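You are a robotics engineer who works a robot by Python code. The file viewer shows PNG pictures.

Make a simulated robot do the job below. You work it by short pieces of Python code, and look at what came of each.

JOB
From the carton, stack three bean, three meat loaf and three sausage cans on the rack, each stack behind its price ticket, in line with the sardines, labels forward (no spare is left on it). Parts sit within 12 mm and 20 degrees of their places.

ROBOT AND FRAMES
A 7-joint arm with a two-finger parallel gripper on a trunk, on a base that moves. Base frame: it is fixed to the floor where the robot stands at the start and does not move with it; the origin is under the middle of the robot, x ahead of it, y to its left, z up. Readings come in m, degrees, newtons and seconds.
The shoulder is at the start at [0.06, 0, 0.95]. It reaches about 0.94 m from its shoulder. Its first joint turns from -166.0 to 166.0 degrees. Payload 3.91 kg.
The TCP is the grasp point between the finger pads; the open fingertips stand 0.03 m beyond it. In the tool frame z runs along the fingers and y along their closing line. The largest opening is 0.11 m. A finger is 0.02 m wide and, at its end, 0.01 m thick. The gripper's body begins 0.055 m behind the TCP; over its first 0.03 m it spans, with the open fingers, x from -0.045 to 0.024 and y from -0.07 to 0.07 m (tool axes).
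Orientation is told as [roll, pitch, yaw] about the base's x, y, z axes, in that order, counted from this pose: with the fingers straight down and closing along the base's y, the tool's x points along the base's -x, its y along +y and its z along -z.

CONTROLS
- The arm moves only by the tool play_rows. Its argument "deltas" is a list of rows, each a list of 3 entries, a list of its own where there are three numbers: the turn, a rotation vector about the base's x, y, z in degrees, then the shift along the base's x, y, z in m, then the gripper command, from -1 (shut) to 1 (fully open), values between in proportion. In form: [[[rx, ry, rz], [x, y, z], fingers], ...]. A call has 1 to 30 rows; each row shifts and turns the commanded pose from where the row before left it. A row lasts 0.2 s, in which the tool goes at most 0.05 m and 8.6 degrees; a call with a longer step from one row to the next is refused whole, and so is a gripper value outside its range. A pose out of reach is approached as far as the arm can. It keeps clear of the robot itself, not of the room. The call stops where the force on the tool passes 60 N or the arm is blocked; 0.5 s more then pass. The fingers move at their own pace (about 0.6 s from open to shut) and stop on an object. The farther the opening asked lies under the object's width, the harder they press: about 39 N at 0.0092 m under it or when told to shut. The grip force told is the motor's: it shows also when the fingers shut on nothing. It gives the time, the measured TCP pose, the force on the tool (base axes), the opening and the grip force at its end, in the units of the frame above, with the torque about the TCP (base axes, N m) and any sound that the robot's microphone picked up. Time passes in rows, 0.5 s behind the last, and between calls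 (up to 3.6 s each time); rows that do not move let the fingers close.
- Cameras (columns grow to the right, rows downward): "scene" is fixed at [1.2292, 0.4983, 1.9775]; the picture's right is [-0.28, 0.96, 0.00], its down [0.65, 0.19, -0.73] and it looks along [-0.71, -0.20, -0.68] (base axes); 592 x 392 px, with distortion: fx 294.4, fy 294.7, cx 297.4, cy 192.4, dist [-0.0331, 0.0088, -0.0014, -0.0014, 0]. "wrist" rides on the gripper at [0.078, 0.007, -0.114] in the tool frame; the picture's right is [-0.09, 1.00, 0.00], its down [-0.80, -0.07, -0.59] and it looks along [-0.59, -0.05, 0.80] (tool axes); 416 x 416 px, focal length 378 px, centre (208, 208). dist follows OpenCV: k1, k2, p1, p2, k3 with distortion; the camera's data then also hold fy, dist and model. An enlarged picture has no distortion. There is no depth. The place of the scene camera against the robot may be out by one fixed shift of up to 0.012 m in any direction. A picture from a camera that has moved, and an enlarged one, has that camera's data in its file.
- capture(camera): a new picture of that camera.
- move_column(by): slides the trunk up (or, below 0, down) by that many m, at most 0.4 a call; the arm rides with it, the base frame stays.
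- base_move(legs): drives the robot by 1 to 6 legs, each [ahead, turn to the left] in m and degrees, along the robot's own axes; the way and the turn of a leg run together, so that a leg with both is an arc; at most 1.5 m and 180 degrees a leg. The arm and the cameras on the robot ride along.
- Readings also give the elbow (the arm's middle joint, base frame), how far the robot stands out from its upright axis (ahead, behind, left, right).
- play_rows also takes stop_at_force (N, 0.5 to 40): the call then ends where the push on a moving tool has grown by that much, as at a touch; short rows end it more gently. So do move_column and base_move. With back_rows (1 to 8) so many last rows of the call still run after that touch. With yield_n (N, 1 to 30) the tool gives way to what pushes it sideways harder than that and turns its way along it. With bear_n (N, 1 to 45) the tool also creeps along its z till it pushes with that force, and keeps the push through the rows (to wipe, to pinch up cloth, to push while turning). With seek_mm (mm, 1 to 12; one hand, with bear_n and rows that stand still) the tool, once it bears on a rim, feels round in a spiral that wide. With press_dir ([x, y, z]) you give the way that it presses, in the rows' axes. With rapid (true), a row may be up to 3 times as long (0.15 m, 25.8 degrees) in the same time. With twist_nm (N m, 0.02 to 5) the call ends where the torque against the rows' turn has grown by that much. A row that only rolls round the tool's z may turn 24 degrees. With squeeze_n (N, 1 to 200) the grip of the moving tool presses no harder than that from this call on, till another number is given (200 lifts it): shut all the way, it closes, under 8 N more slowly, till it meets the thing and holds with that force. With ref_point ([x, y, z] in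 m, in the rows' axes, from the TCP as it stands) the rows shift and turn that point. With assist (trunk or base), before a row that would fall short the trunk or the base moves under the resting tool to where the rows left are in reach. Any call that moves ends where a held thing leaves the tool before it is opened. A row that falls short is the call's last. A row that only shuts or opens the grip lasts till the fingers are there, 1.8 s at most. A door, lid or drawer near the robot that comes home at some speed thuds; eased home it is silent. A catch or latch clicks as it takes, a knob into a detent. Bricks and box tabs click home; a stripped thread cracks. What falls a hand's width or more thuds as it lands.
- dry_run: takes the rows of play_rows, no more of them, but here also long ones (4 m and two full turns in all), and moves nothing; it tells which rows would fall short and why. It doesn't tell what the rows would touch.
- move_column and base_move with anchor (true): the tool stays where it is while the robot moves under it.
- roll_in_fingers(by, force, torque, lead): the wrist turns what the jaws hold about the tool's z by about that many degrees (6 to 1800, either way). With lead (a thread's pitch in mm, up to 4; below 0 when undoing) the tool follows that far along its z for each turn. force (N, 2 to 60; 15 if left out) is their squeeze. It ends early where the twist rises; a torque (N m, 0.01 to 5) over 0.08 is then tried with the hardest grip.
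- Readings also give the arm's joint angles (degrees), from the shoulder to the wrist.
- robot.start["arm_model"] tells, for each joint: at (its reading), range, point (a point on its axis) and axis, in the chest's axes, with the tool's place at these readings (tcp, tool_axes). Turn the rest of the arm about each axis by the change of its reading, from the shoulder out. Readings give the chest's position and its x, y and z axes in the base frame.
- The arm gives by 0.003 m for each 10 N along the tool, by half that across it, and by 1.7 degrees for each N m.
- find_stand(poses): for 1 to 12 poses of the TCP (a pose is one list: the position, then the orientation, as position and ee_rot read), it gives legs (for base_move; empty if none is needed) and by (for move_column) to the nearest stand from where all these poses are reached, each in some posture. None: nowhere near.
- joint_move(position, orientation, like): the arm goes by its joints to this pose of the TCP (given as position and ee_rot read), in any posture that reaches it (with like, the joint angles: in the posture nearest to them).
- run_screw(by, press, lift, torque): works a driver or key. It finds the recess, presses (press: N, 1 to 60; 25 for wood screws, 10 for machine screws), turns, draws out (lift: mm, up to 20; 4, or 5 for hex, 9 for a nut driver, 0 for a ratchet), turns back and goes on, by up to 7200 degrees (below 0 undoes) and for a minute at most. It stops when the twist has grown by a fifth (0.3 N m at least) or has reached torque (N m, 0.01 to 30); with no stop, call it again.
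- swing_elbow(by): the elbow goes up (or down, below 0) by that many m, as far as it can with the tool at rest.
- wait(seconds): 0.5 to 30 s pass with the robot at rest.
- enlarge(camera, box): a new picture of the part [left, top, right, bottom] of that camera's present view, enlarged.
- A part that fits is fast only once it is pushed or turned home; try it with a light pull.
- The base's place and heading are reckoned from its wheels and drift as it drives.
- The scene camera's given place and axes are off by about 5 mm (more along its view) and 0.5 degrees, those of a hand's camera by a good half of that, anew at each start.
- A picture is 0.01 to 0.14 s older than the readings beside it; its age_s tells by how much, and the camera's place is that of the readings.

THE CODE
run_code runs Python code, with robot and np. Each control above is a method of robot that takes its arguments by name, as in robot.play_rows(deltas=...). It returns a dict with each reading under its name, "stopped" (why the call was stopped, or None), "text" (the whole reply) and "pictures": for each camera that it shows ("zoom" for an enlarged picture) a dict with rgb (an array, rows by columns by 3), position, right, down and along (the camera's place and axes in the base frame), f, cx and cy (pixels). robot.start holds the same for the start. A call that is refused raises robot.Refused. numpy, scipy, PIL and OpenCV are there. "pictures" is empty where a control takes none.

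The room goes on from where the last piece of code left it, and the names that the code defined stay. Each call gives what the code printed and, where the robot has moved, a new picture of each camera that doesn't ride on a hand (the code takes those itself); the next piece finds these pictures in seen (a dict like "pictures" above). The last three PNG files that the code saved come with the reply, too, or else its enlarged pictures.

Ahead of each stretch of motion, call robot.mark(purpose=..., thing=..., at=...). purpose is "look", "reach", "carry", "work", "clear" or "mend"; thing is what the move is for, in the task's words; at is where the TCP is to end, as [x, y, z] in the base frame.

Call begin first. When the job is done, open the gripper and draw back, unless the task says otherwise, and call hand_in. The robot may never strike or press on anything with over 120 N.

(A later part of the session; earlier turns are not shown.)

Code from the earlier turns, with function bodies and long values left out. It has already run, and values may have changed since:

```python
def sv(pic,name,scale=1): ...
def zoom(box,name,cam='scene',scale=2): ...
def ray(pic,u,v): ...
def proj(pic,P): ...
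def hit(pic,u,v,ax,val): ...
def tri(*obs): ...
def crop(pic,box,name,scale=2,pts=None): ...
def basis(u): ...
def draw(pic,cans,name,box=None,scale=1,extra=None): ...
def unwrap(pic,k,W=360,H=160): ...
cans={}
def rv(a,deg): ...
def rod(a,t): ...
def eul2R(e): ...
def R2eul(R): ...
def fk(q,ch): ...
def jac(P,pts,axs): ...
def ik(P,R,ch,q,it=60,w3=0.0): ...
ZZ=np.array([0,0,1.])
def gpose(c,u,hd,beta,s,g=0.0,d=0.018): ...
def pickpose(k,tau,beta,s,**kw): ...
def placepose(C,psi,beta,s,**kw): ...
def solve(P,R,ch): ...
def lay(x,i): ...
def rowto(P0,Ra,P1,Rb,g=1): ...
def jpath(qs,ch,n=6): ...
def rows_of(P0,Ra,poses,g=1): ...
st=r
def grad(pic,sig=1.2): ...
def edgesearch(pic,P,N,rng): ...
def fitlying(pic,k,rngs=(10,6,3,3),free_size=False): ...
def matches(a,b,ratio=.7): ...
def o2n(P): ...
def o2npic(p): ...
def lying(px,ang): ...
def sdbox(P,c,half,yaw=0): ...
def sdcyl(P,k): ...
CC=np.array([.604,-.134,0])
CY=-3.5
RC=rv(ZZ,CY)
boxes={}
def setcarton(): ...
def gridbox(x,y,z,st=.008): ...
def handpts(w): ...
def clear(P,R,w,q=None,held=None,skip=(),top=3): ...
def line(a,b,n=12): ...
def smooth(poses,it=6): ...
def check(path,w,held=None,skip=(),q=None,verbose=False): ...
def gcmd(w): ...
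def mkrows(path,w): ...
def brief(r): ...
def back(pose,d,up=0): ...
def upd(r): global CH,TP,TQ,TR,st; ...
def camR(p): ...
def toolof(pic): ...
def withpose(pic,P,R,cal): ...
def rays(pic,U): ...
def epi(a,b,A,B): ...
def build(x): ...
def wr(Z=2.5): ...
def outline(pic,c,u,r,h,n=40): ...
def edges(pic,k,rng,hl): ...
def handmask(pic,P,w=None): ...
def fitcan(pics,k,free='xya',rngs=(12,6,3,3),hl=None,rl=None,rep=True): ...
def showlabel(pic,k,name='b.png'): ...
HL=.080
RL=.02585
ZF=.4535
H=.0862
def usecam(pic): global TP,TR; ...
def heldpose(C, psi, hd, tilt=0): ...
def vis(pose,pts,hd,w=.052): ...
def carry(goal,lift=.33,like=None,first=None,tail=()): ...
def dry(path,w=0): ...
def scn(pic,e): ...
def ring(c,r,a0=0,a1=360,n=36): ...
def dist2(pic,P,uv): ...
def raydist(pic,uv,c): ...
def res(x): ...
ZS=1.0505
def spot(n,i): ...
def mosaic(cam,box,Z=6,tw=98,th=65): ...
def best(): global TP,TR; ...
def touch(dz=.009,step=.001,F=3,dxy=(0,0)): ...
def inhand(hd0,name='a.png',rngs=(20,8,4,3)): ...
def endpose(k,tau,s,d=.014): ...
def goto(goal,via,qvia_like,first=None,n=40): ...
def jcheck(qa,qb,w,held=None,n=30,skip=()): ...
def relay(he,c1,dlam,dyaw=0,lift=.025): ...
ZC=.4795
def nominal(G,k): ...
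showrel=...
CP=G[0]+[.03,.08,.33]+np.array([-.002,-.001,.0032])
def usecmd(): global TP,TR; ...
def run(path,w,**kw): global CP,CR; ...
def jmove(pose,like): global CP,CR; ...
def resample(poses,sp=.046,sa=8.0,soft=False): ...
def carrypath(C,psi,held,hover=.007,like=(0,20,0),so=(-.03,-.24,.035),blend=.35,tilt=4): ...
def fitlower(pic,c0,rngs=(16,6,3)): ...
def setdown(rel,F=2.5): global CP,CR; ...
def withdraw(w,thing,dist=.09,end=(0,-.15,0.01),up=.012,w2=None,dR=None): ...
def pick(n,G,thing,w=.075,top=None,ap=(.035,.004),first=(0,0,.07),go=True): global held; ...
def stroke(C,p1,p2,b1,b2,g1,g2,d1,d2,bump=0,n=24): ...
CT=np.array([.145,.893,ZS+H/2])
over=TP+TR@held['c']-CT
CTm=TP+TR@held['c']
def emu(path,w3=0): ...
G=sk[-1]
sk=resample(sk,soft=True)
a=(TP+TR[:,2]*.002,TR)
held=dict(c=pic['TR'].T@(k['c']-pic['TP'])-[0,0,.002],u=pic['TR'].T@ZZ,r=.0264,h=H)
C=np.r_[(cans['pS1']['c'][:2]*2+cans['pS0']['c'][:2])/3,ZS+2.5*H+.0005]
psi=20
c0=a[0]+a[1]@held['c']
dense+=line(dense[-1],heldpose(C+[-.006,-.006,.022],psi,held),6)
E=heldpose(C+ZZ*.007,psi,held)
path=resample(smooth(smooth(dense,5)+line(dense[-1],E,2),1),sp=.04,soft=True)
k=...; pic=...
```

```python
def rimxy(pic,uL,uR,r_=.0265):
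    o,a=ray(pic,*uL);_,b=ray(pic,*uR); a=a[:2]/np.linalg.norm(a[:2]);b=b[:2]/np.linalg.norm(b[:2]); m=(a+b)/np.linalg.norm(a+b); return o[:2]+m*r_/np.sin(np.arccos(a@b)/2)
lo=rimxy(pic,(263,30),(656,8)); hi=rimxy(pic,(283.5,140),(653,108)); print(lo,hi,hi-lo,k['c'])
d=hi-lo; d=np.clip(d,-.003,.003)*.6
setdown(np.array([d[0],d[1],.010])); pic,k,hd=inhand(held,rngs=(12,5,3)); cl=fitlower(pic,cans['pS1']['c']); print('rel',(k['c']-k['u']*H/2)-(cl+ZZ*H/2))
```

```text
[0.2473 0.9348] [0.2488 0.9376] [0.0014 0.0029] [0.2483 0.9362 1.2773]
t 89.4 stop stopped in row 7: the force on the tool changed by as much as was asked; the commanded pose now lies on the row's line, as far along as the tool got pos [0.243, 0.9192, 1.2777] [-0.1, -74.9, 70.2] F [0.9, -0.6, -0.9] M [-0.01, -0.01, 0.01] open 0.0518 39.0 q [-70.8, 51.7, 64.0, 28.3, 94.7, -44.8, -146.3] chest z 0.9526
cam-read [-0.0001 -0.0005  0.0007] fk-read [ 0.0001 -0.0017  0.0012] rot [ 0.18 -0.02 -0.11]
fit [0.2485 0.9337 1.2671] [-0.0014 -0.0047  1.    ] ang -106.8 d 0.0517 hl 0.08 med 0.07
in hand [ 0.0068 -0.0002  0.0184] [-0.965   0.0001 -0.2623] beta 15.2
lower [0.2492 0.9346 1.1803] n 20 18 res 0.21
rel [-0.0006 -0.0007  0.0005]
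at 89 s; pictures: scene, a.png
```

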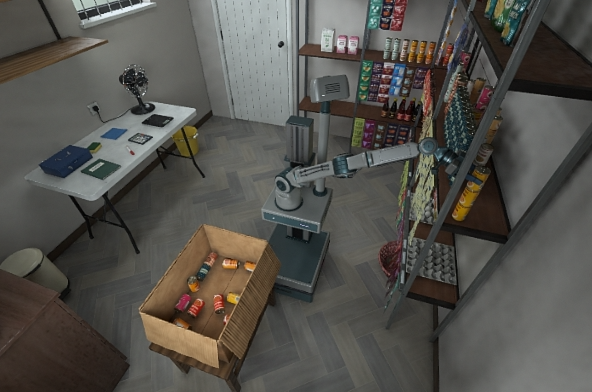

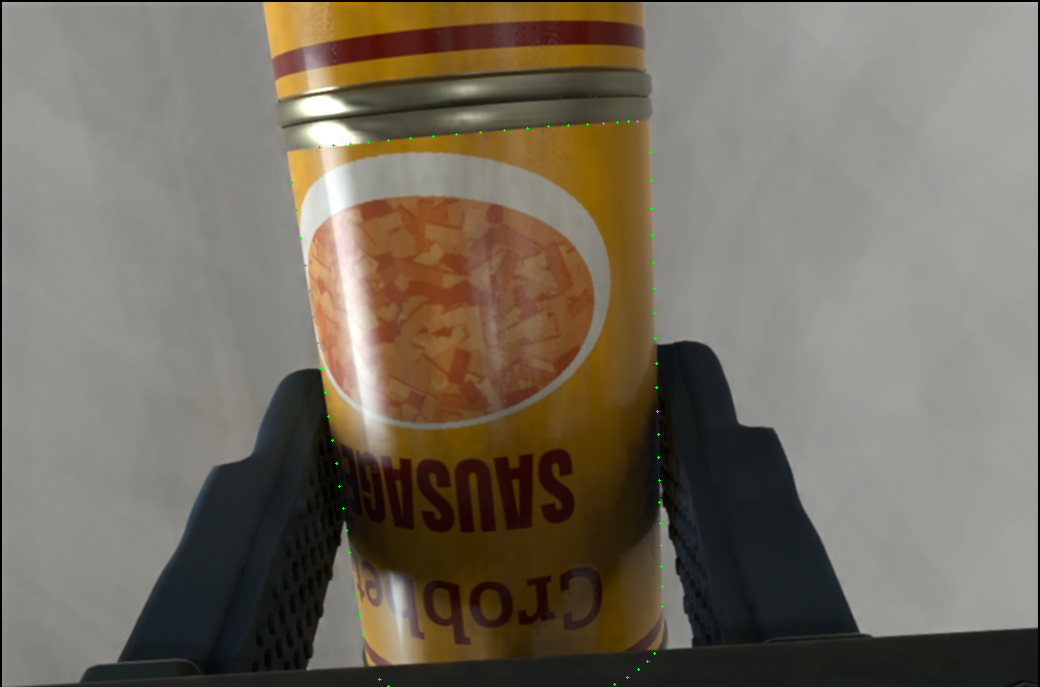

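```python
cans['pS2']=dict(c=k['c'].copy(),u=ZZ,r=.0264,h=H)
withdraw(.069,'third sausage can',end=(-.01,-.15,-.01),up=.004,w2=.072)
pic=wr(4); pic['w']=st['opening']; ks=[fitcan([pic],cans[n],free='xyz',rngs=(15,6,3)) for n in ('pS2',)]; draw(pic,ks,'a.png',scale=.6)
cans['M4']['c'][2]=ZF+H/2
G=gpose(cans['M4']['c'],ZZ,[0,1,0],48,-1,g=.018,d=.016); via=(G[0]+[0,.13,.31],G[1])
S=solve(*via,CH); print([s.round() for s in S]); qv=[s for s in S if s[5]>0][0]; jcheck(TQ,qv,.072); print(clear(*G,.064,skip=['M4']),vis(via,cans['M4']['c'][None],dict(c=np.array([0,0,-1.]),u=ZZ,r=.01,h=.01),.072))
```

```text
n 8 q end [ -70   -1   16   99  122  -15 -119] max dq 13.0 clear [(0.008, 0, 'f-', 'pS2'), (0.0082, 0, 'f+', 'pS2'), (0.0204, 0, 'f-', 'post'), (0.021, 0, 'body', 'post'), (0.0639, 2, 'f+', 'pS1')]
t 91.9 stop None pos [0.2055, 0.6823, 1.2722] [-0.8, -75.0, 70.8] F [0.5, -0.3, 0.4] M [0.02, 0.02, 0.04] open 0.0716 0.0 q [-11.5, -3.9, 70.9, 98.5, 136.1, -11.6, -130.9] chest z 0.9527
err [ 0.0033 -0.0016 -0.0001] [-0.09 -0.18 -0.02] to cmd [ 0.0033 -0.0016 -0.0001]
fit [0.2477 0.9353 1.2671] [0. 0. 1.] ang 0.0 d 0.0517 hl 0.08 med 0.25
[array([ 13.,  37.,  -0., 104., -63.,  46., 122.]), array([ 13.,  37.,  -0., 104., 117., -46., -58.])]
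[(0.0873, 0.87, 'f+', 'wall+y'), (0.0902, 0.83, 'f-', 'wall+y'), (0.1272, 1.0, 'cam', 'wall+y'), (0.132, 0.1, 'f+', 'post'), (0.1462, 0.9, 'body', 'wall+y')]
[(-0.001, 'f-', 'sard'), (0.0018, 'f-', 'wall-y'), (0.0063, 'f+', 'wall-y')] ['off[194, -126]']
at 92 s; pictures: scene, a.png
```

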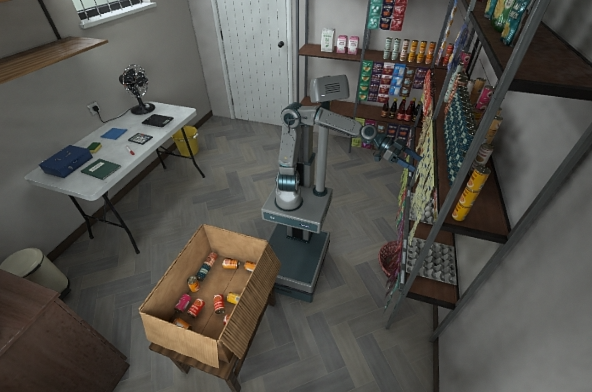

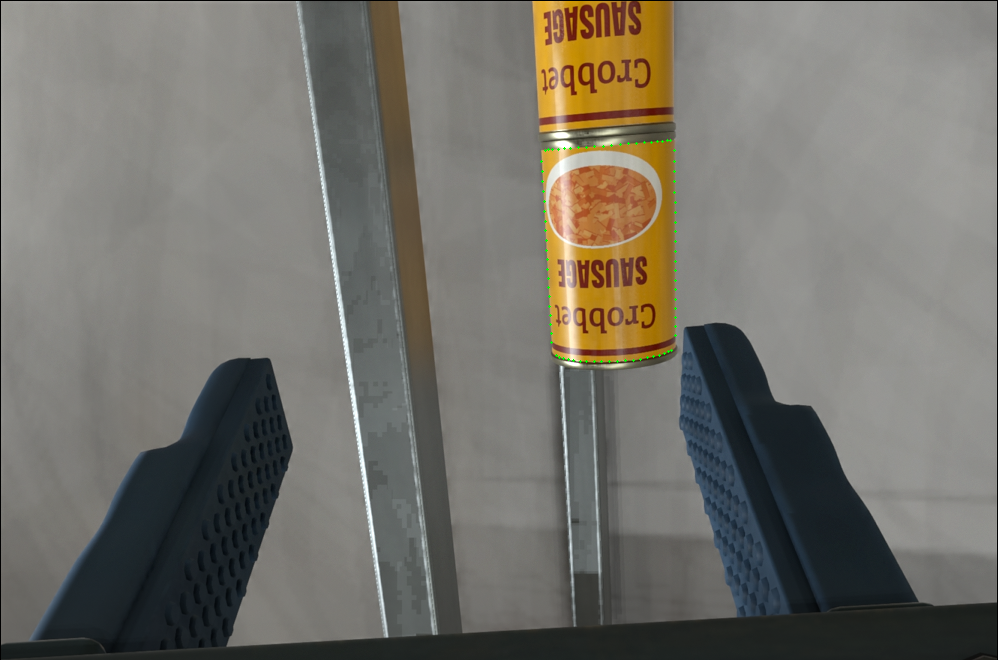

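```python
robot.mark(purpose='reach',thing='first meat loaf can',at=G[0].tolist())
pre=back(G,.075,.015); via=(pre[0]+[0,.03,.27],G[1]); qv=[s for s in solve(*via,CH) if s[5]>0][0]; jcheck(TQ,qv,.072)
jmove(via,qv); usecmd(); path=resample([(TP,TR)]+line((TP,TR),pre,10)); check(path,.072)
if dry(path,.072):
    run(path,.072); pic=wr(); pic['w']=st['opening']; k=fitcan([pic],cans['M4'],free='xyz',rngs=(20,8,4,3)); draw(pic,[k,dict(cans['sard'],r=RL,h=HL),dict(cans['pink'],r=RL,h=HL)],'a.png'); showrel(pic,k)
```

```text
[(0.1289, 0.8, 'f-', 'wall+y'), (0.1293, 0.83, 'f+', 'wall+y'), (0.1332, 0.07, 'f+', 'post'), (0.1375, 1.0, 'f-', 'wall-y'), (0.1409, 1.0, 'f+', 'wall-y')]
t 97.6 stop None pos [0.5771, -0.2115, 0.8685] [-0.1, -42.0, -89.9] F [-0.1, 0.4, 0.1] M [-0.03, -0.01, -0.01] open 0.0716 0.0 q [16.6, 35.2, -2.3, 100.0, -59.4, 44.5, 112.5] chest z 0.9527
err [ 0.0001 -0.0009  0.0013]
n 8 q end [ 16  69  -7  89 -82  33 144] max dq 5.0 clear [(0.0442, 7, 'f+', 'M4'), (0.0442, 7, 'f-', 'M4'), (0.0517, 7, 'f-', 'wall-y'), (0.0567, 7, 'f+', 'wall-y'), (0.0943, 4, 'body', 'wall-y')]
dry: every row is in reach
t 99.6 stop None pos [0.5784, -0.2434, 0.5983] [-0.2, -42.0, -89.9] F [-0.2, -0.2, -0.1] M [0.04, 0.01, 0.0] open 0.0716 0.1 q [12.1, 69.3, -13.0, 88.8, -75.7, 28.3, 141.7] chest z 0.9518
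err [ 0.0014 -0.0028  0.0011] [-0.    0.15 -0.03] to cmd [ 0.0014 -0.0028  0.0011]
fit [ 0.5739 -0.3018  0.4975] [0. 0. 1.] ang 0.0 d 0.0517 hl 0.08 med 0.02
at 100 s; pictures: scene, a.png, b.png
```

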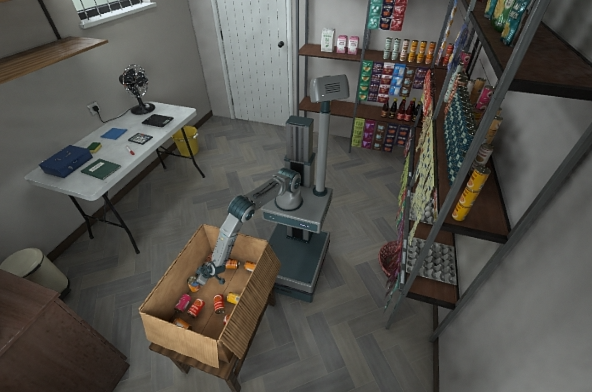

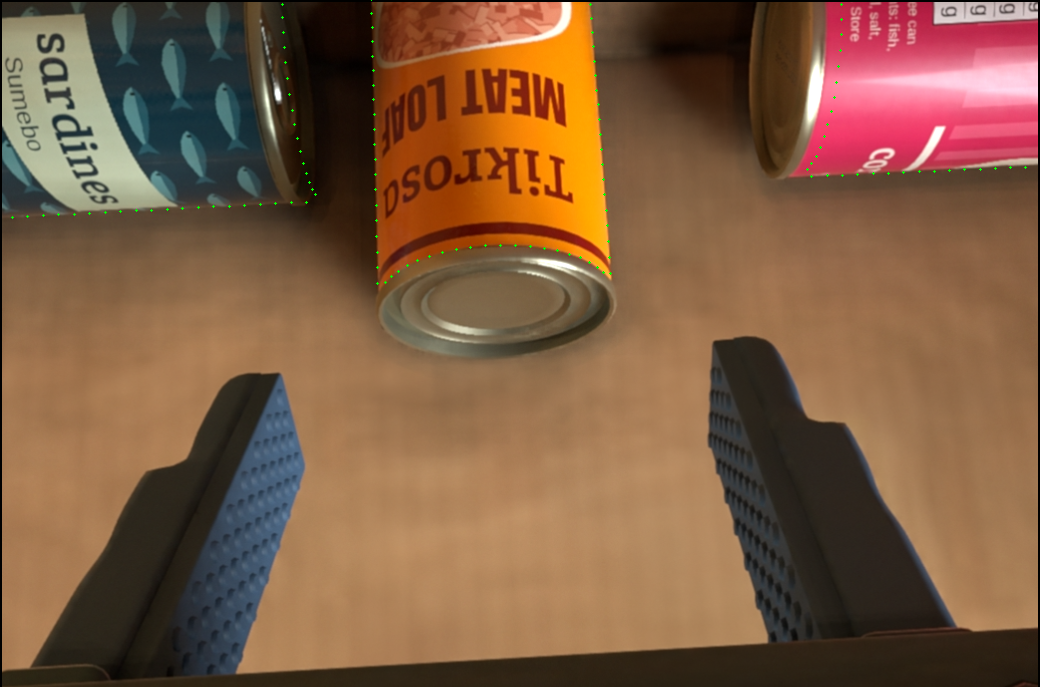

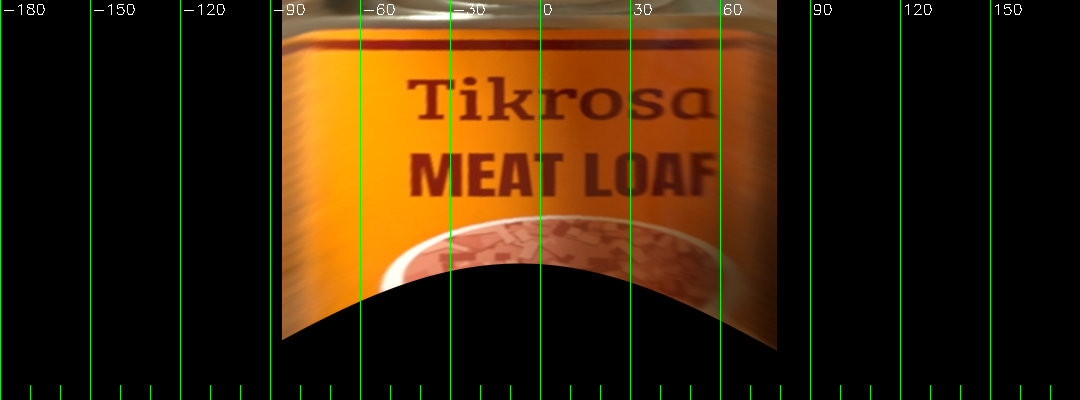

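```python
print(pic['TP']-CP)
cans['sard']['c']=cans['sard']['c']+[-.008,0,0]; cans['pink']['c']=cans['pink']['c']+[-.004,0,0]
o=CC+RC@np.array([0,-.19-.012-.005,0])+[0,0,.6]; boxes['wall-y']=(o,[.28,.012,.14],CY)
cans['M4']=dict(k,r=.0264,h=H); cans['M4']['c']=k['c']+(CP-pic['TP'])*.5
G=gpose(cans['M4']['c'],ZZ,[0,1,0],48,-1,g=.017,d=.017)
if pick('M4',G,'first meat loaf can',w=.065,top=(G[0]+[0,.16,.34],G[1]),ap=(.04,.005),first=(0,.022,.065)):
    hn=held; del cans['M4']; pic,k,held=inhand(held,rngs=(12,5,3)); showrel(pic,k); print(hn)
```

```text
[-0.0007 -0.0022  0.0003]
n 4 q end [ 20  80 -10  77 -81  29 143] max dq 4.0 clear [(0.0036, 3, 'f-', 'sard'), (0.0081, 3, 'f-', 'wall-y'), (0.0127, 3, 'f+', 'wall-y'), (0.0245, 3, 'f+', 'pink')]
n 10 q end [ 13  32   4 106 -61  51 122] max dq 6.0 clear [(0.0095, 0, 'held', 'wall-y'), (0.0175, 0, 'f-', 'wall-y'), (0.0195, 0, 'held', 'sard'), (0.0213, 0, 'f-', 'sard'), (0.0367, 1, 'f+', 'wall-y')]
dry: every row is in reach
t 101.7 stop None pos [0.5718, -0.2912, 0.5281] [-0.1, -42.1, -89.5] F [0.2, 0.9, 3.1] M [-0.01, 0.05, 0.01] open 0.0525 38.9 q [17.2, 80.3, -13.4, 77.3, -77.4, 26.3, 141.3] chest z 0.9515
err [-0.0024 -0.0019  0.0011] [-0.1   0.07  0.43] to cmd [-0.0024 -0.0019  0.0011]
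t 104.1 stop None pos [0.575, -0.1292, 0.8669] [-0.1, -42.1, -89.7] F [0.3, 1.0, -1.7] M [0.02, 0.01, 0.01] open 0.0525 38.9 q [8.0, 32.3, -2.1, 105.5, -58.1, 48.7, 119.6] chest z 0.9513
err [ 0.0008  0.0001 -0.0001] [-0.1   0.07  0.23] to cmd [ 0.0008  0.0001 -0.0001]
fit [ 0.5739 -0.1429  0.8372] [-0.0009  0.005   1.    ] ang 100.4 d 0.0517 hl 0.08 med 0.14
in hand [ 0.0108 -0.      0.0312] [-0.6661 -0.0042 -0.7459] beta 48.2
{'c': array([0.0114, 0.    , 0.0296]), 'u': array([-0.6691,  0.    , -0.7431]), 'r': 0.0264, 'h': 0.0862}
at 104 s; pictures: scene, a.png, b.png
```

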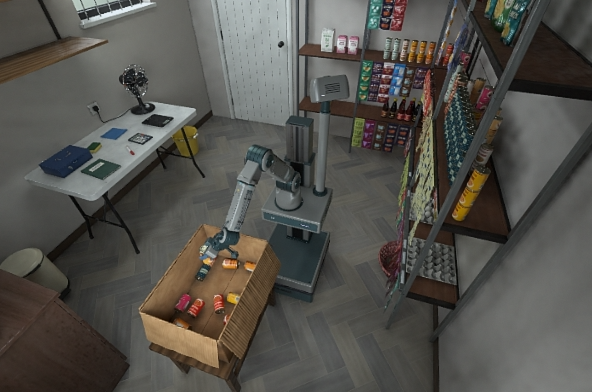

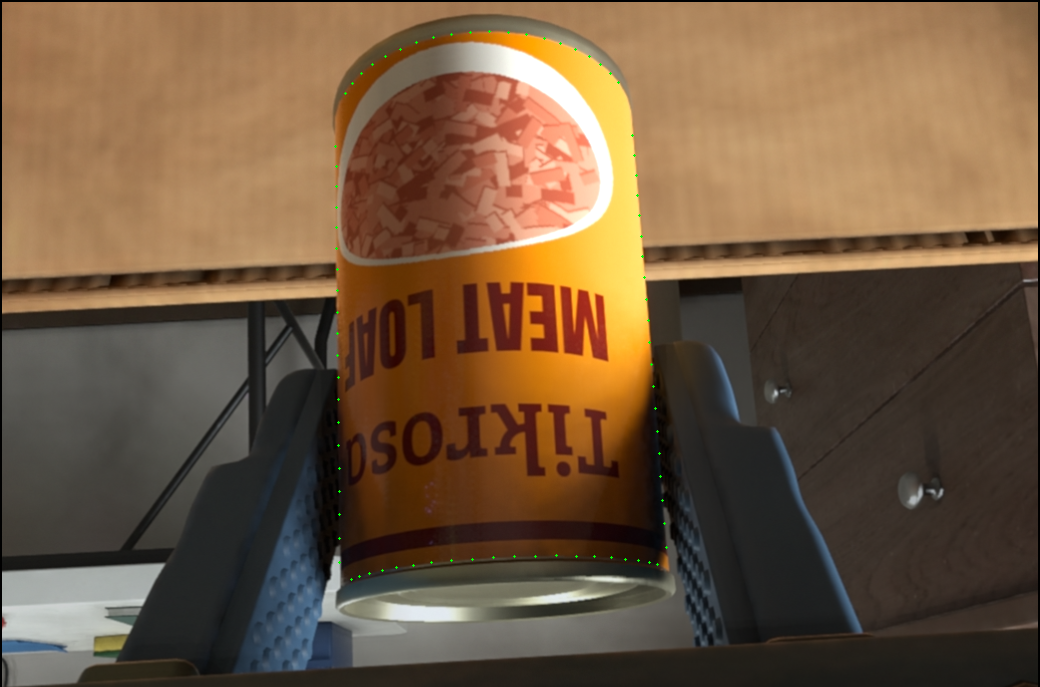

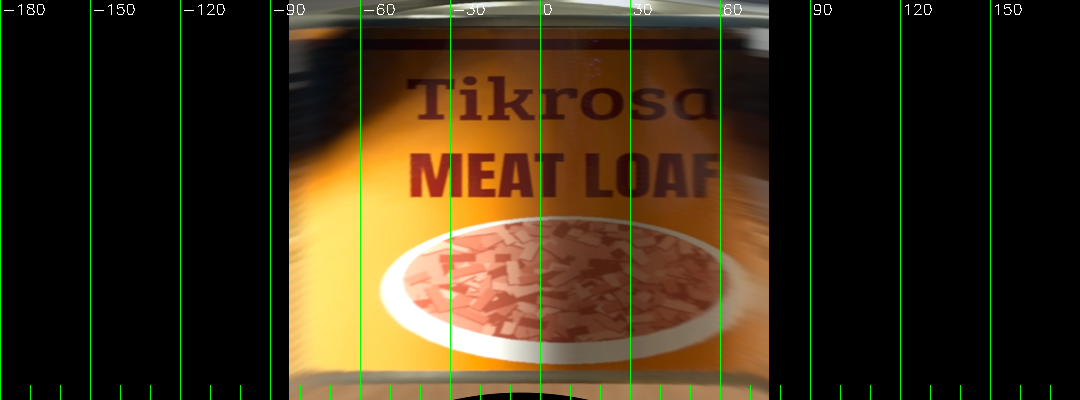

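```python
usecmd(); C=spot('M',0)+[-.0005,0,0]
for psi in (9.4,13,16,20):
    Pq=heldpose(C,psi,held); S=solve(*Pq,CH); print(psi,S[0].round() if S else None,clear(*Pq,.052,top=3),clear(*Pq,.060,top=2))
path,E=carrypath(C,15,held,like=(0,40,0),so=(-.01,-.22,.05),tilt=0); check(path,.052,held); dry(path)
```

```text
9.4 None [(0.0059, 'f-', 'pS0'), (0.0093, 'f-', 'pS1'), (0.0145, 'body', 'pS1')] [(0.0022, 'f-', 'pS0'), (0.006, 'f-', 'pS1')]
13 None [(0.0071, 'f-', 'pS0'), (0.0109, 'f-', 'pS1'), (0.0186, 'body', 'pS1')] [(0.0036, 'f-', 'pS0'), (0.0079, 'f-', 'pS1')]
16 None [(0.0069, 'f-', 'pS0'), (0.012, 'f-', 'pS1'), (0.0219, 'body', 'pS1')] [(0.0029, 'f-', 'pS0'), (0.0094, 'f-', 'pS1')]
20 None [(0.0063, 'f-', 'pS0'), (0.0138, 'f-', 'pS1'), (0.0264, 'body', 'pS1')] [(0.0024, 'f-', 'pS0'), (0.0113, 'f-', 'pS1')]
26 [0.168 0.907 1.144] [-88  53   8  19 -15  67  13] 0.0123 [(0.013, 'f-', 'pS0'), (0.0157, 'f-', 'pS1')]
27 [0.172 0.921 1.136] [-89  62   8   2 -15  74  10] 0.0231 [(0.0077, 'f-', 'pS0'), (0.0107, 'f-', 'pS1')]
28 [0.173 0.925 1.131] [-88  55   7  19 -15  65  12] 0.0238 [(0.007, 'held', 'shelf'), (0.0072, 'f-', 'pS0')]
n 29 q end [-88  55   7  19 -15  65  12] max dq 21.0 clear [(0.007, 28, 'held', 'shelf'), (0.0072, 28, 'f-', 'pS0'), (0.0086, 28, 'f-', 'pS1'), (0.0185, 28, 'held', 'pS0'), (0.0289, 25, 'held', 'wire')]
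dry: would fall short: row 27, 28 (row 27: the arm is stretched; short by 0.016 m and 0.0 degrees; the last pose is in reach with the trunk moved by 0.05 m; with assist the robot looks for a place from which the rows are in reach)
at 104 s; pictures: scene
```

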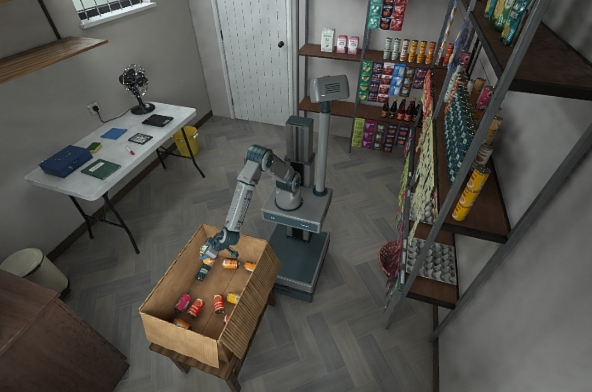

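```python
C=spot('M',0)+[-.001,0,0]; psi=14
robot.mark(purpose='carry',thing='first meat loaf can',at=heldpose(C,psi,held)[0].tolist())
z0=st['chest position'][2]; r=robot.move_column(by=.12); upd(r); brief(r); CP=CP+ZZ*.12; best(); print(TP-CP)
def carrypath(C,psi,held,hover=.007,like=(0,20,0),so=(-.03,-.24,.035),blend=.35,tilt=4,side=0.,far=None):
    a=(TP,TR); h=np.array([np.sin(np.radians(psi)),np.cos(np.radians(psi)),0]); C=np.array(C); n=np.array([h[1],-h[0],0])*side
    W=heldpose(C+so,psi*.7,held,tilt); W2=heldpose(C-h*.10+ZZ*.03+n*2,psi,held); W3=heldpose(C-h*.012+ZZ*.02+n*1.5,psi,held); E=heldpose(C+ZZ*hover+n*.5,psi,held)
    S=solve(*W,CH); qg=min(S,key=lambda q:np.abs(q[4:]-np.array(like)).sum())
    J=jpath([ik(*a,CH,TQ)[0],qg],CH,40); L=line(a,W,40); J[-1]=W
    dense=[a]+[(j[0]*(1-blend)+l[0]*blend,j[1]) for j,l in zip(J,L)]+line(W,W2,7)
    dense=smooth(dense+line(W2,W3,5),8)+line(W3,E,2)
    return resample(smooth(dense,1),sp=.0488,sa=8.4,soft=True),E
usecmd(); path,E=carrypath(C,psi,held,like=(0,40,0),so=(-.03,-.22,.05),tilt=0,side=-.004); check(path,.052,held)
if dry(path):
    run(path,0); pic,k,hd=inhand(held,rngs=(12,5,3)); best(); print('over',TP+TR@held['c']-C,'to cmd',TP-CP,TR@held['u'])
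    ks=fitcan([pic],cans['pS0'],free='xy',rngs=(12,5,3)); draw(pic,[k,ks],'a.png'); print('pitch',ks['c']-k['c'])
```

```text
t 106.2 stop None pos [0.575, -0.1304, 0.9853] [-0.1, -42.1, -89.7] F [0.0, 0.1, -1.7] M [0.03, 0.02, 0.0] open 0.0525 38.6 q [8.2, 32.4, -1.9, 105.5, -58.4, 48.7, 119.8] chest z 1.0706
cam-read [-0.0007  0.0005  0.0002] fk-read [ 0.0002  0.0005 -0.0004] rot [ 0.06 -0.01 -0.07]
[ 0.0005 -0.0007 -0.0017]
n 28 q end [-86  53   9  41 -19  46  17] max dq 14.0 clear [(0.007, 27, 'held', 'shelf'), (0.0097, 27, 'f-', 'pS0'), (0.0105, 27, 'f-', 'pS1'), (0.0206, 27, 'body', 'pS1'), (0.0236, 26, 'held', 'pS0')]
dry: every row is in reach
t 112.9 stop None pos [0.1703, 0.9233, 1.1321] [-0.2, -41.6, 76.5] F [1.0, 0.4, -2.0] M [-0.02, -0.01, 0.0] open 0.0525 39.3 q [-72.8, 58.0, 49.0, 42.8, -59.9, 53.3, 30.8] chest z 1.0709
err [-0.0007 -0.0026  0.0011] [-0.14  0.13  0.1 ] to cmd [-0.0007 -0.0026  0.0011]
fit [0.1743 0.9369 1.1019] [-0.     0.003  1.   ] ang 90.9 d 0.0517 hl 0.08 med 0.26
in hand [ 0.0108 -0.0001  0.0311] [-0.6672 -0.0027 -0.7448] beta 48.1
cam-read [0.0008 0.0013 0.0003] fk-read [ 0.0012 -0.0002 -0.0009] rot [ 0.07 -0.07 -0.13]
over [-0.002  -0.0015  0.008 ] to cmd [-0.    -0.002  0.001] [0.0013 0.0013 1.    ]
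fit [0.2468 0.9346 1.0938] [0. 0. 1.] ang 0.0 d 0.0517 hl 0.08 med 0.0
pitch [ 0.0725 -0.0023 -0.0081]
at 113 s; pictures: scene, a.png
```

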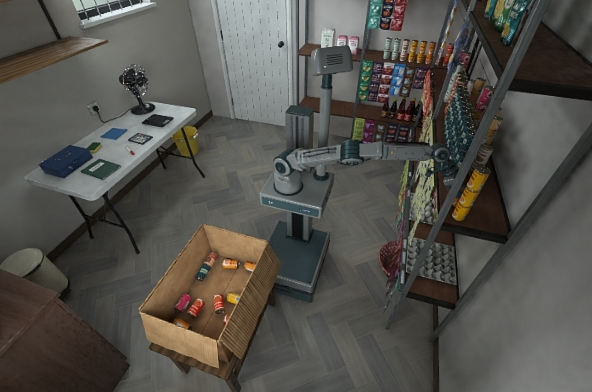

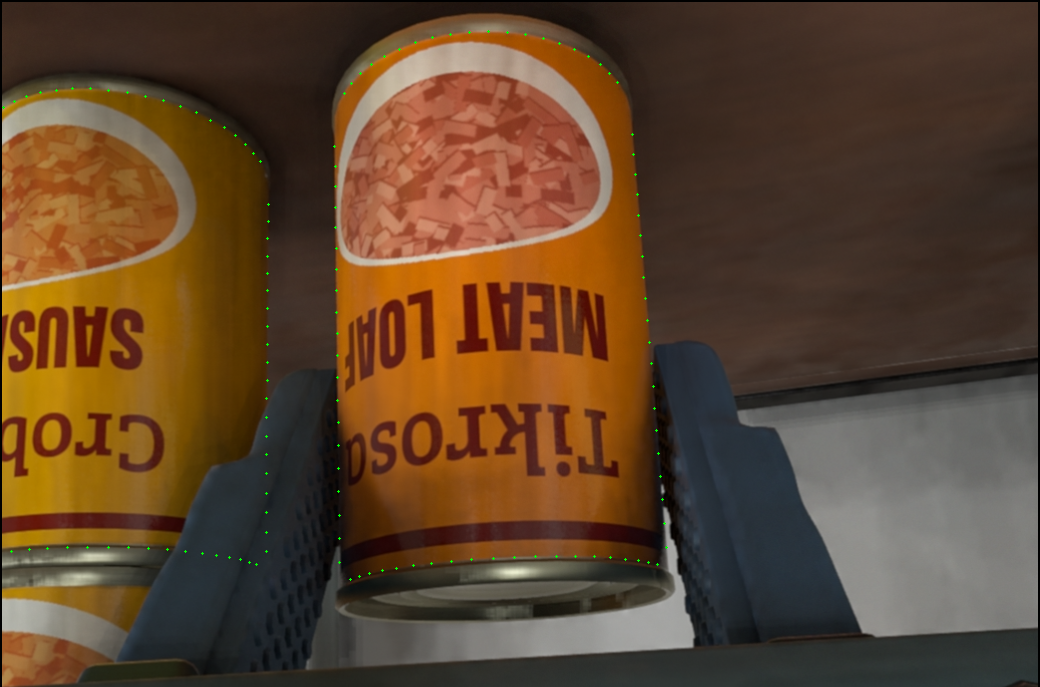

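```python
setdown(np.array([-.0015,0,.0075])); pic,k,hd=inhand(held,rngs=(12,5,3)); ks=fitcan([pic],cans['pS0'],free='xy',rngs=(12,5,3)); print('pitch',ks['c']-k['c'],'off',TP+TR@held['c']-spot('M',0)); print(clear(TP,TR,.061))
```

```text
t 115.0 stop stopped in row 8: the force on the tool changed by as much as was asked; the commanded pose now lies on the row's line, as far along as the tool got pos [0.1739, 0.9246, 1.1237] [-0.4, -42.1, 76.5] F [-0.1, -0.2, -1.3] M [-0.03, 0.01, 0.01] open 0.0525 38.9 q [-72.3, 58.2, 48.4, 44.1, -60.2, 51.7, 31.6] chest z 1.0709
cam-read [-0.0001  0.0027 -0.0009] fk-read [ 0.0009 -0.0001 -0.0018] rot [-0.06  0.12  0.24]
fit [0.177  0.9397 1.0924] [-0.0007 -0.0019  1.    ] ang -110.4 d 0.0517 hl 0.08 med 0.39
in hand [ 0.0108 -0.0001  0.0312] [-0.6679 -0.0031 -0.7443] beta 48.1
fit [0.2464 0.9352 1.0938] [0. 0. 1.] ang 0.0 d 0.0517 hl 0.08 med 0.0
pitch [ 0.0694 -0.0045  0.0014] off [ 0.0001  0.0007 -0.0011]
[(0.0025, 'f-', 'pS0'), (0.0078, 'f-', 'pS1'), (0.0191, 'body', 'pS1')]
at 115 s; pictures: scene, a.png
```

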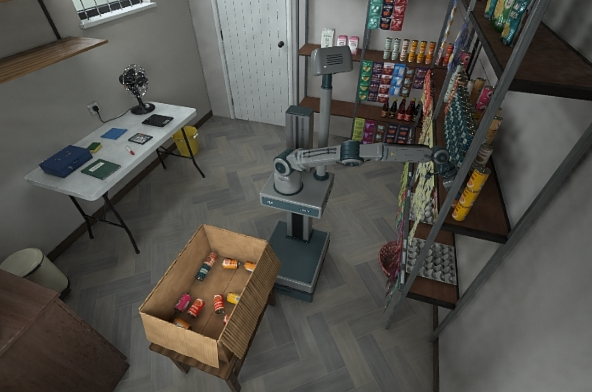

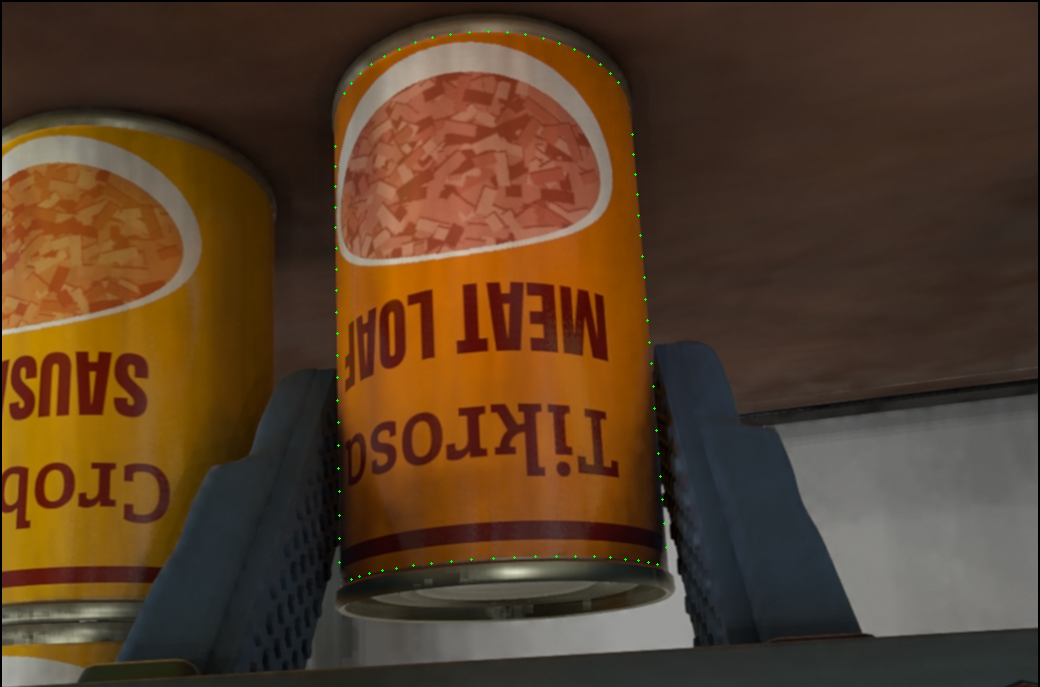

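```python
cans['pM0']=dict(c=np.r_[(TP+TR@held['c'])[:2],ZS+H/2],u=ZZ,r=.0264,h=H)
def withdraw(w,thing,dist=.09,end=(0,-.15,0.01),up=.006,w2=None,side=0.,dR=None):
    a=(TP,TR); h=TR[:,2]*[1,1,0];h/=np.linalg.norm(h); n=np.array([h[1],-h[0],0])*side
    slow=[(TP-h*s+n+ZZ*up*s/dist,TR) for s in (.005,.015,.031,.055)]
    b=(TP-h*dist+ZZ*up+n,TR); c=(b[0]+np.array(end),TR if dR is None else dR@TR)
    path=slow+resample(smooth([slow[-1]]+line(slow[-1],b,4)+line(b,c,10),4),sp=.047); ww=[w]*5+[w2 or w]*(len(path)-5); check(path,ww)
    robot.mark(purpose='clear',thing=thing,at=c[0].tolist())
    return run([a]+path,[w]+ww)
withdraw(.060,'first meat loaf can',end=(0,-.15,.0),up=.012,w2=.10)
pic=wr(4); pic['w']=st['opening']; ks=[fitcan([pic],cans[n],free='xy',rngs=(15,6,3)) for n in ('pM0','pS0')]; draw(pic,ks,'a.png',scale=.6)
def offs(k,d): 
    s=np.cross(k['u'],ZZ); return dict(k,c=k['c']+s*d)
for tau,beta,o_,w in [(4,3,.02,.10),(6,0,.02,.10),(8,0,.015,.09),(2,0,.024,.108)]:
    G=pickpose(offs(cans['M1'],o_),tau,beta,-1,g=.002,d=.017); S=[s for s in solve(*G,CH) if s[5]>0 and abs(s[4])<100]; print(tau,beta,o_,S[0].round() if S else None,clear(*G,w,S[0] if S else None,top=5))
```

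```text
n 10 q end [-77  13  14 108 -30  20  35] max dq 10.0 clear [(0.0033, 0, 'f-', 'pS0'), (0.0035, 0, 'f-', 'pM0'), (0.0037, 0, 'f+', 'pM0'), (0.0107, 0, 'f-', 'pS1'), (0.0536, 4, 'f+', 'shelf')]
t 117.7 stop None pos [0.1542, 0.6897, 1.1333] [-0.4, -41.9, 76.9] F [-0.3, -0.1, -0.1] M [0.0, 0.0, 0.02] open 0.1 0.1 q [-46.1, 18.4, 51.5, 108.3, -54.8, 27.3, 53.9] chest z 1.0707
err [ 0.0017  0.0012 -0.0015] [-0.16 -0.04  0.27] to cmd [ 0.0017  0.0012 -0.0015]
fit [0.175  0.9357 1.0936] [0. 0. 1.] ang 0.0 d 0.0517 hl 0.08 med 0.51
fit [0.245  0.9322 1.0938] [0. 0. 1.] ang 0.0 d 0.0517 hl 0.08 med 0.56
4 3 0.02 [ 31.  87.  -4.  92. -44.   1. -92.] [(0.0021, 'f+', 'wall-x'), (0.0037, 'f+', 'M1'), (0.0077, 'body', 'wall-x'), (0.0088, 'f-', 'floor'), (0.0165, 'f+', 'floor')]
6 0 0.02 [  36.   88.    1.   90.  -41.    9. -100.] [(0.0029, 'f+', 'wall-x'), (0.0037, 'f+', 'M1'), (0.0073, 'f-', 'floor'), (0.0113, 'body', 'wall-x'), (0.0188, 'f+', 'floor')]
8 0 0.015 [  36.   88.    1.   89.  -41.   11. -100.] [(0.0035, 'f+', 'wall-x'), (0.0037, 'f+', 'M1'), (0.006, 'f-', 'floor'), (0.0091, 'body', 'wall-x'), (0.0199, 'f+', 'floor')]
2 0 0.024 [ 37.  87.   1.  91. -42.   4. -99.] [(0.0018, 'f+', 'wall-x'), (0.0036, 'f+', 'M1'), (0.0101, 'body', 'wall-x'), (0.0113, 'f-', 'floor'), (0.0154, 'f+', 'floor')]
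at 118 s; pictures: scene, a.png
```

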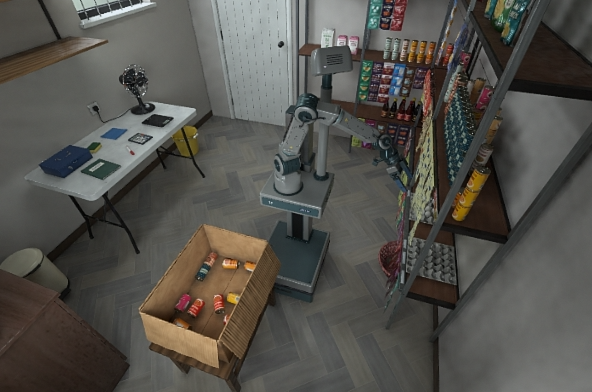

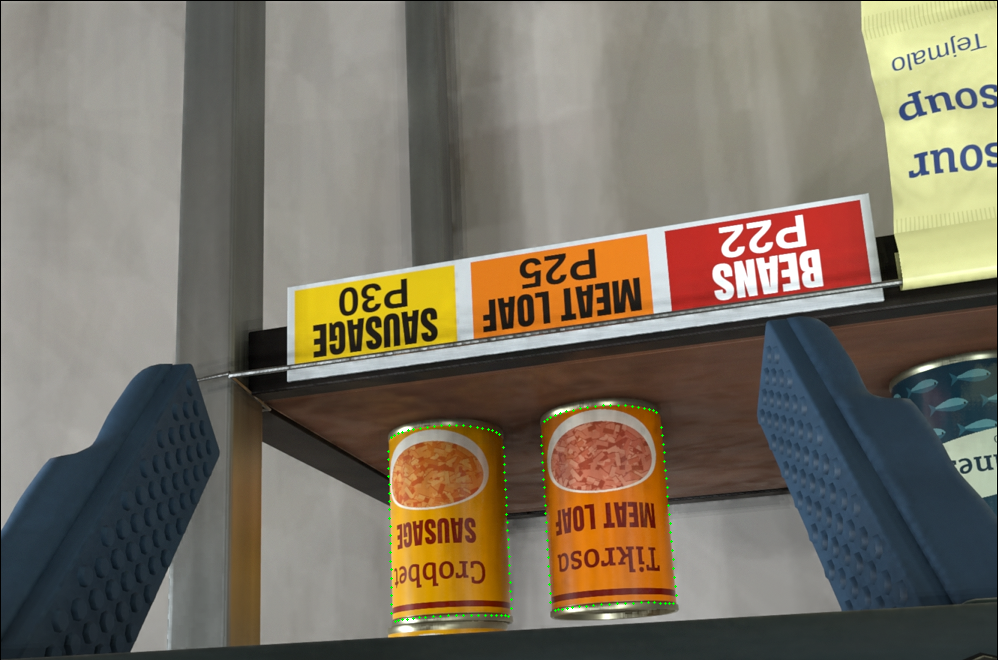

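```python
rT=pic
def onticket(p,u,v):
    o,d=ray(p,u,v); n=np.array([np.sin(np.radians(2.6)),np.cos(np.radians(2.6)),0]); return o+d*((np.array([.1735,.853,0])-o)@n)/(d@n)
print([onticket(rT,u/.6,v/.6).round(4) for u,v in [(295,290),(455,267),(471,265),(648,235),(665,233),(861,202)]])
G=pickpose(offs(cans['M1'],.018),8,0,-1,g=-.002,d=.017); pre=back(G,.06,0); pre=(pre[0]+[.002,0,0],pre[1]); via=(G[0]+[.07,.01,.34],G[1])
S=solve(*via,CH); print([s.round() for s in S]); qv=[s for s in S if s[5]>0 and abs(s[4])<100][0]; jcheck(TQ,qv,.1)
mid=(pre[0]+[.02,0,.1],G[1]); path=resample(smooth([via]+line(via,mid,8)+line(mid,pre,6)),soft=True); check(path+[G],.095,q=qv)
robot.mark(purpose='reach',thing='second meat loaf can',at=G[0].tolist())
jmove(via,qv); usecmd()
if dry(path+[G],.095):
    run(path,.095); pic=wr(); pic['w']=st['opening']; k=fitcan([pic],cans['M1'],free='xya',rngs=(20,8,4,3)); draw(pic,[k],'a.png'); showlabel(pic,k); print(pic['TP']-CP)
```

```text
[array([0.2737, 0.8484, 1.0111]), array([0.2098, 0.8514, 1.0123]), array([0.2037, 0.8516, 1.0126]), array([0.1397, 0.8545, 1.0121]), array([0.1339, 0.8548, 1.0124]), array([0.0702, 0.8577, 1.0127])]
[array([  29.,   43.,    0.,  107.,  -10.,   36., -126.])]
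[(0.1049, 1.0, 'f+', 'wall-x'), (0.1118, 0.83, 'f-', 'wall+y'), (0.1141, 0.8, 'f+', 'wall+y'), (0.1358, 0.03, 'f+', 'shelf'), (0.1388, 0.03, 'f+', 'wire')]
n 10 q end [  32   88   -4   88  -13   10 -124] max dq 9.0 clear [(0.0033, 9, 'f+', 'M1'), (0.005, 9, 'f+', 'wall-x'), (0.0056, 9, 'f-', 'floor'), (0.0131, 9, 'body', 'wall-x'), (0.0491, 8, 'j6', 'wall-x')]
t 122.5 stop None pos [0.4787, -0.1489, 0.8353] [7.7, 0.1, 101.2] F [0.2, 0.3, 1.1] M [0.0, -0.03, 0.0] open 0.1 0.0 q [29.9, 42.8, 1.2, 107.3, -10.5, 36.0, -124.5] chest z 1.0706
err [-0.001   0.0011 -0.0015]
dry: every row is in reach
t 124.7 stop None pos [0.4214, -0.1567, 0.5571] [7.7, 0.1, 101.2] F [-0.8, -0.6, -0.9] M [-0.04, -0.03, 0.0] open 0.0951 0.1 q [31.6, 79.3, -2.6, 95.5, -16.5, 11.0, -120.1] chest z 1.0706
err [0.0016 0.0017 0.0008] [-0.04 -0.31 -0.24] to cmd [0.0016 0.0017 0.0008]
fit [ 0.3881 -0.1615  0.48  ] [-0.1961  0.9806  0.    ] ang 101.3 d 0.0517 hl 0.08 med 0.56
[-0.0004  0.0005  0.0013]
at 125 s; pictures: scene, a.png, b.png
```

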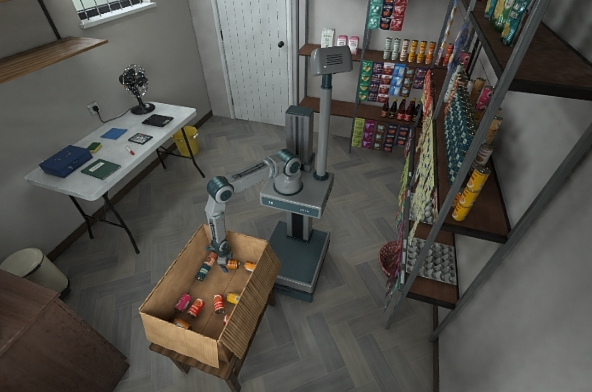

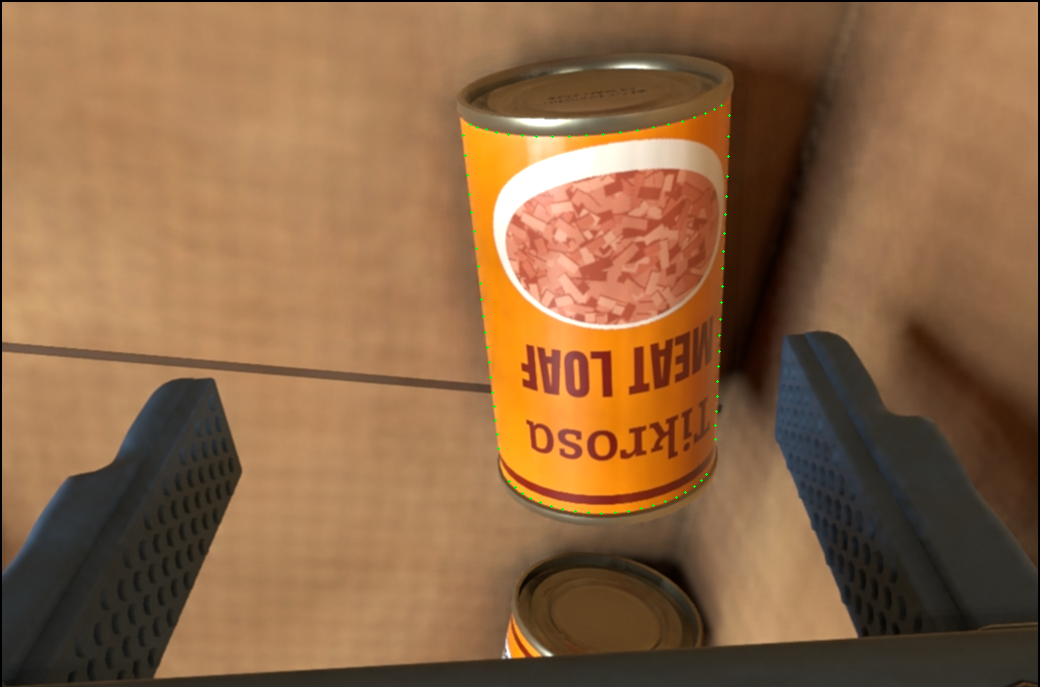

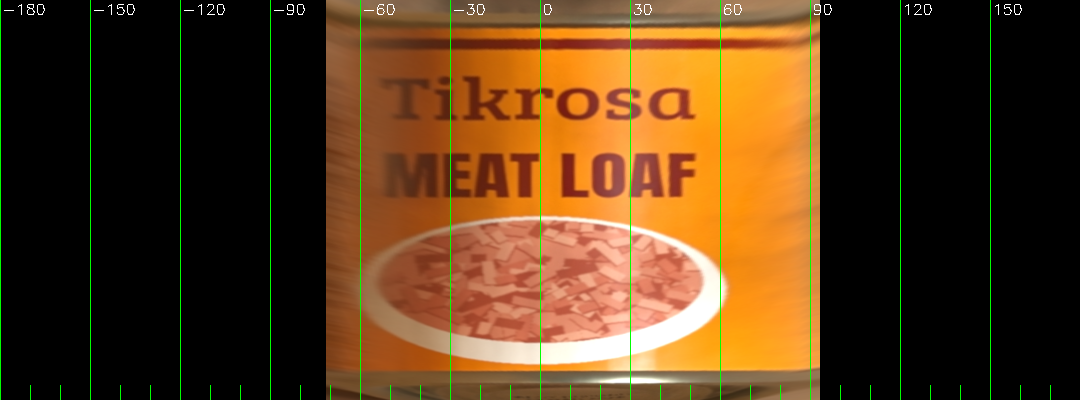

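```python
cans['M1']=dict(k,r=.0264,h=H); cans['M1']['c'][2]=ZC; cans['M1']['c'][0]+=.0004
ko=offs(cans['M1'],.017); G=pickpose(ko,8,0,-1,g=-.001,d=.017)
usecmd(); down=resample([(TP,TR)]+line((TP,TR),G,6),sp=.025,soft=True); check(down,.095)
robot.mark(purpose='reach',thing='second meat loaf can',at=G[0].tolist())
r=run(down+[G]*4,[.095]*len(down)+[.08,.068,.058,0]); held=nominal(G,ko)
pic,k,held=inhand(held,rngs=(20,8,4,3)); showrel(pic,k)
```

```text
n 4 q end [  32   88   -3   89  -17    9 -120] max dq 3.0 clear [(0.003, 3, 'f+', 'wall-x'), (0.0038, 2, 'f+', 'M1'), (0.0051, 3, 'f-', 'floor'), (0.011, 3, 'body', 'wall-x'), (0.0454, 0, 'j6', 'wall-x')]
t 127.5 stop None pos [0.4094, -0.158, 0.4983] [7.9, 0.0, 101.1] F [0.4, -1.0, 1.2] M [0.01, 0.02, 0.01] open 0.0517 39.0 q [32.3, 88.1, -2.9, 88.3, -17.5, 9.4, -119.4] chest z 1.0706
err [0.0017 0.0007 0.002 ] [ 0.02 -0.1  -0.21] to cmd [0.0017 0.0007 0.002 ]
fit [ 0.4064 -0.1583  0.4798] [-0.1971  0.9804 -0.0008] ang 101.4 d 0.0517 hl 0.08 med 0.02
in hand [-0.0001 -0.0002  0.0167] [-1.      0.0023  0.0004] beta -0.0
at 128 s; pictures: scene, a.png, b.png
```

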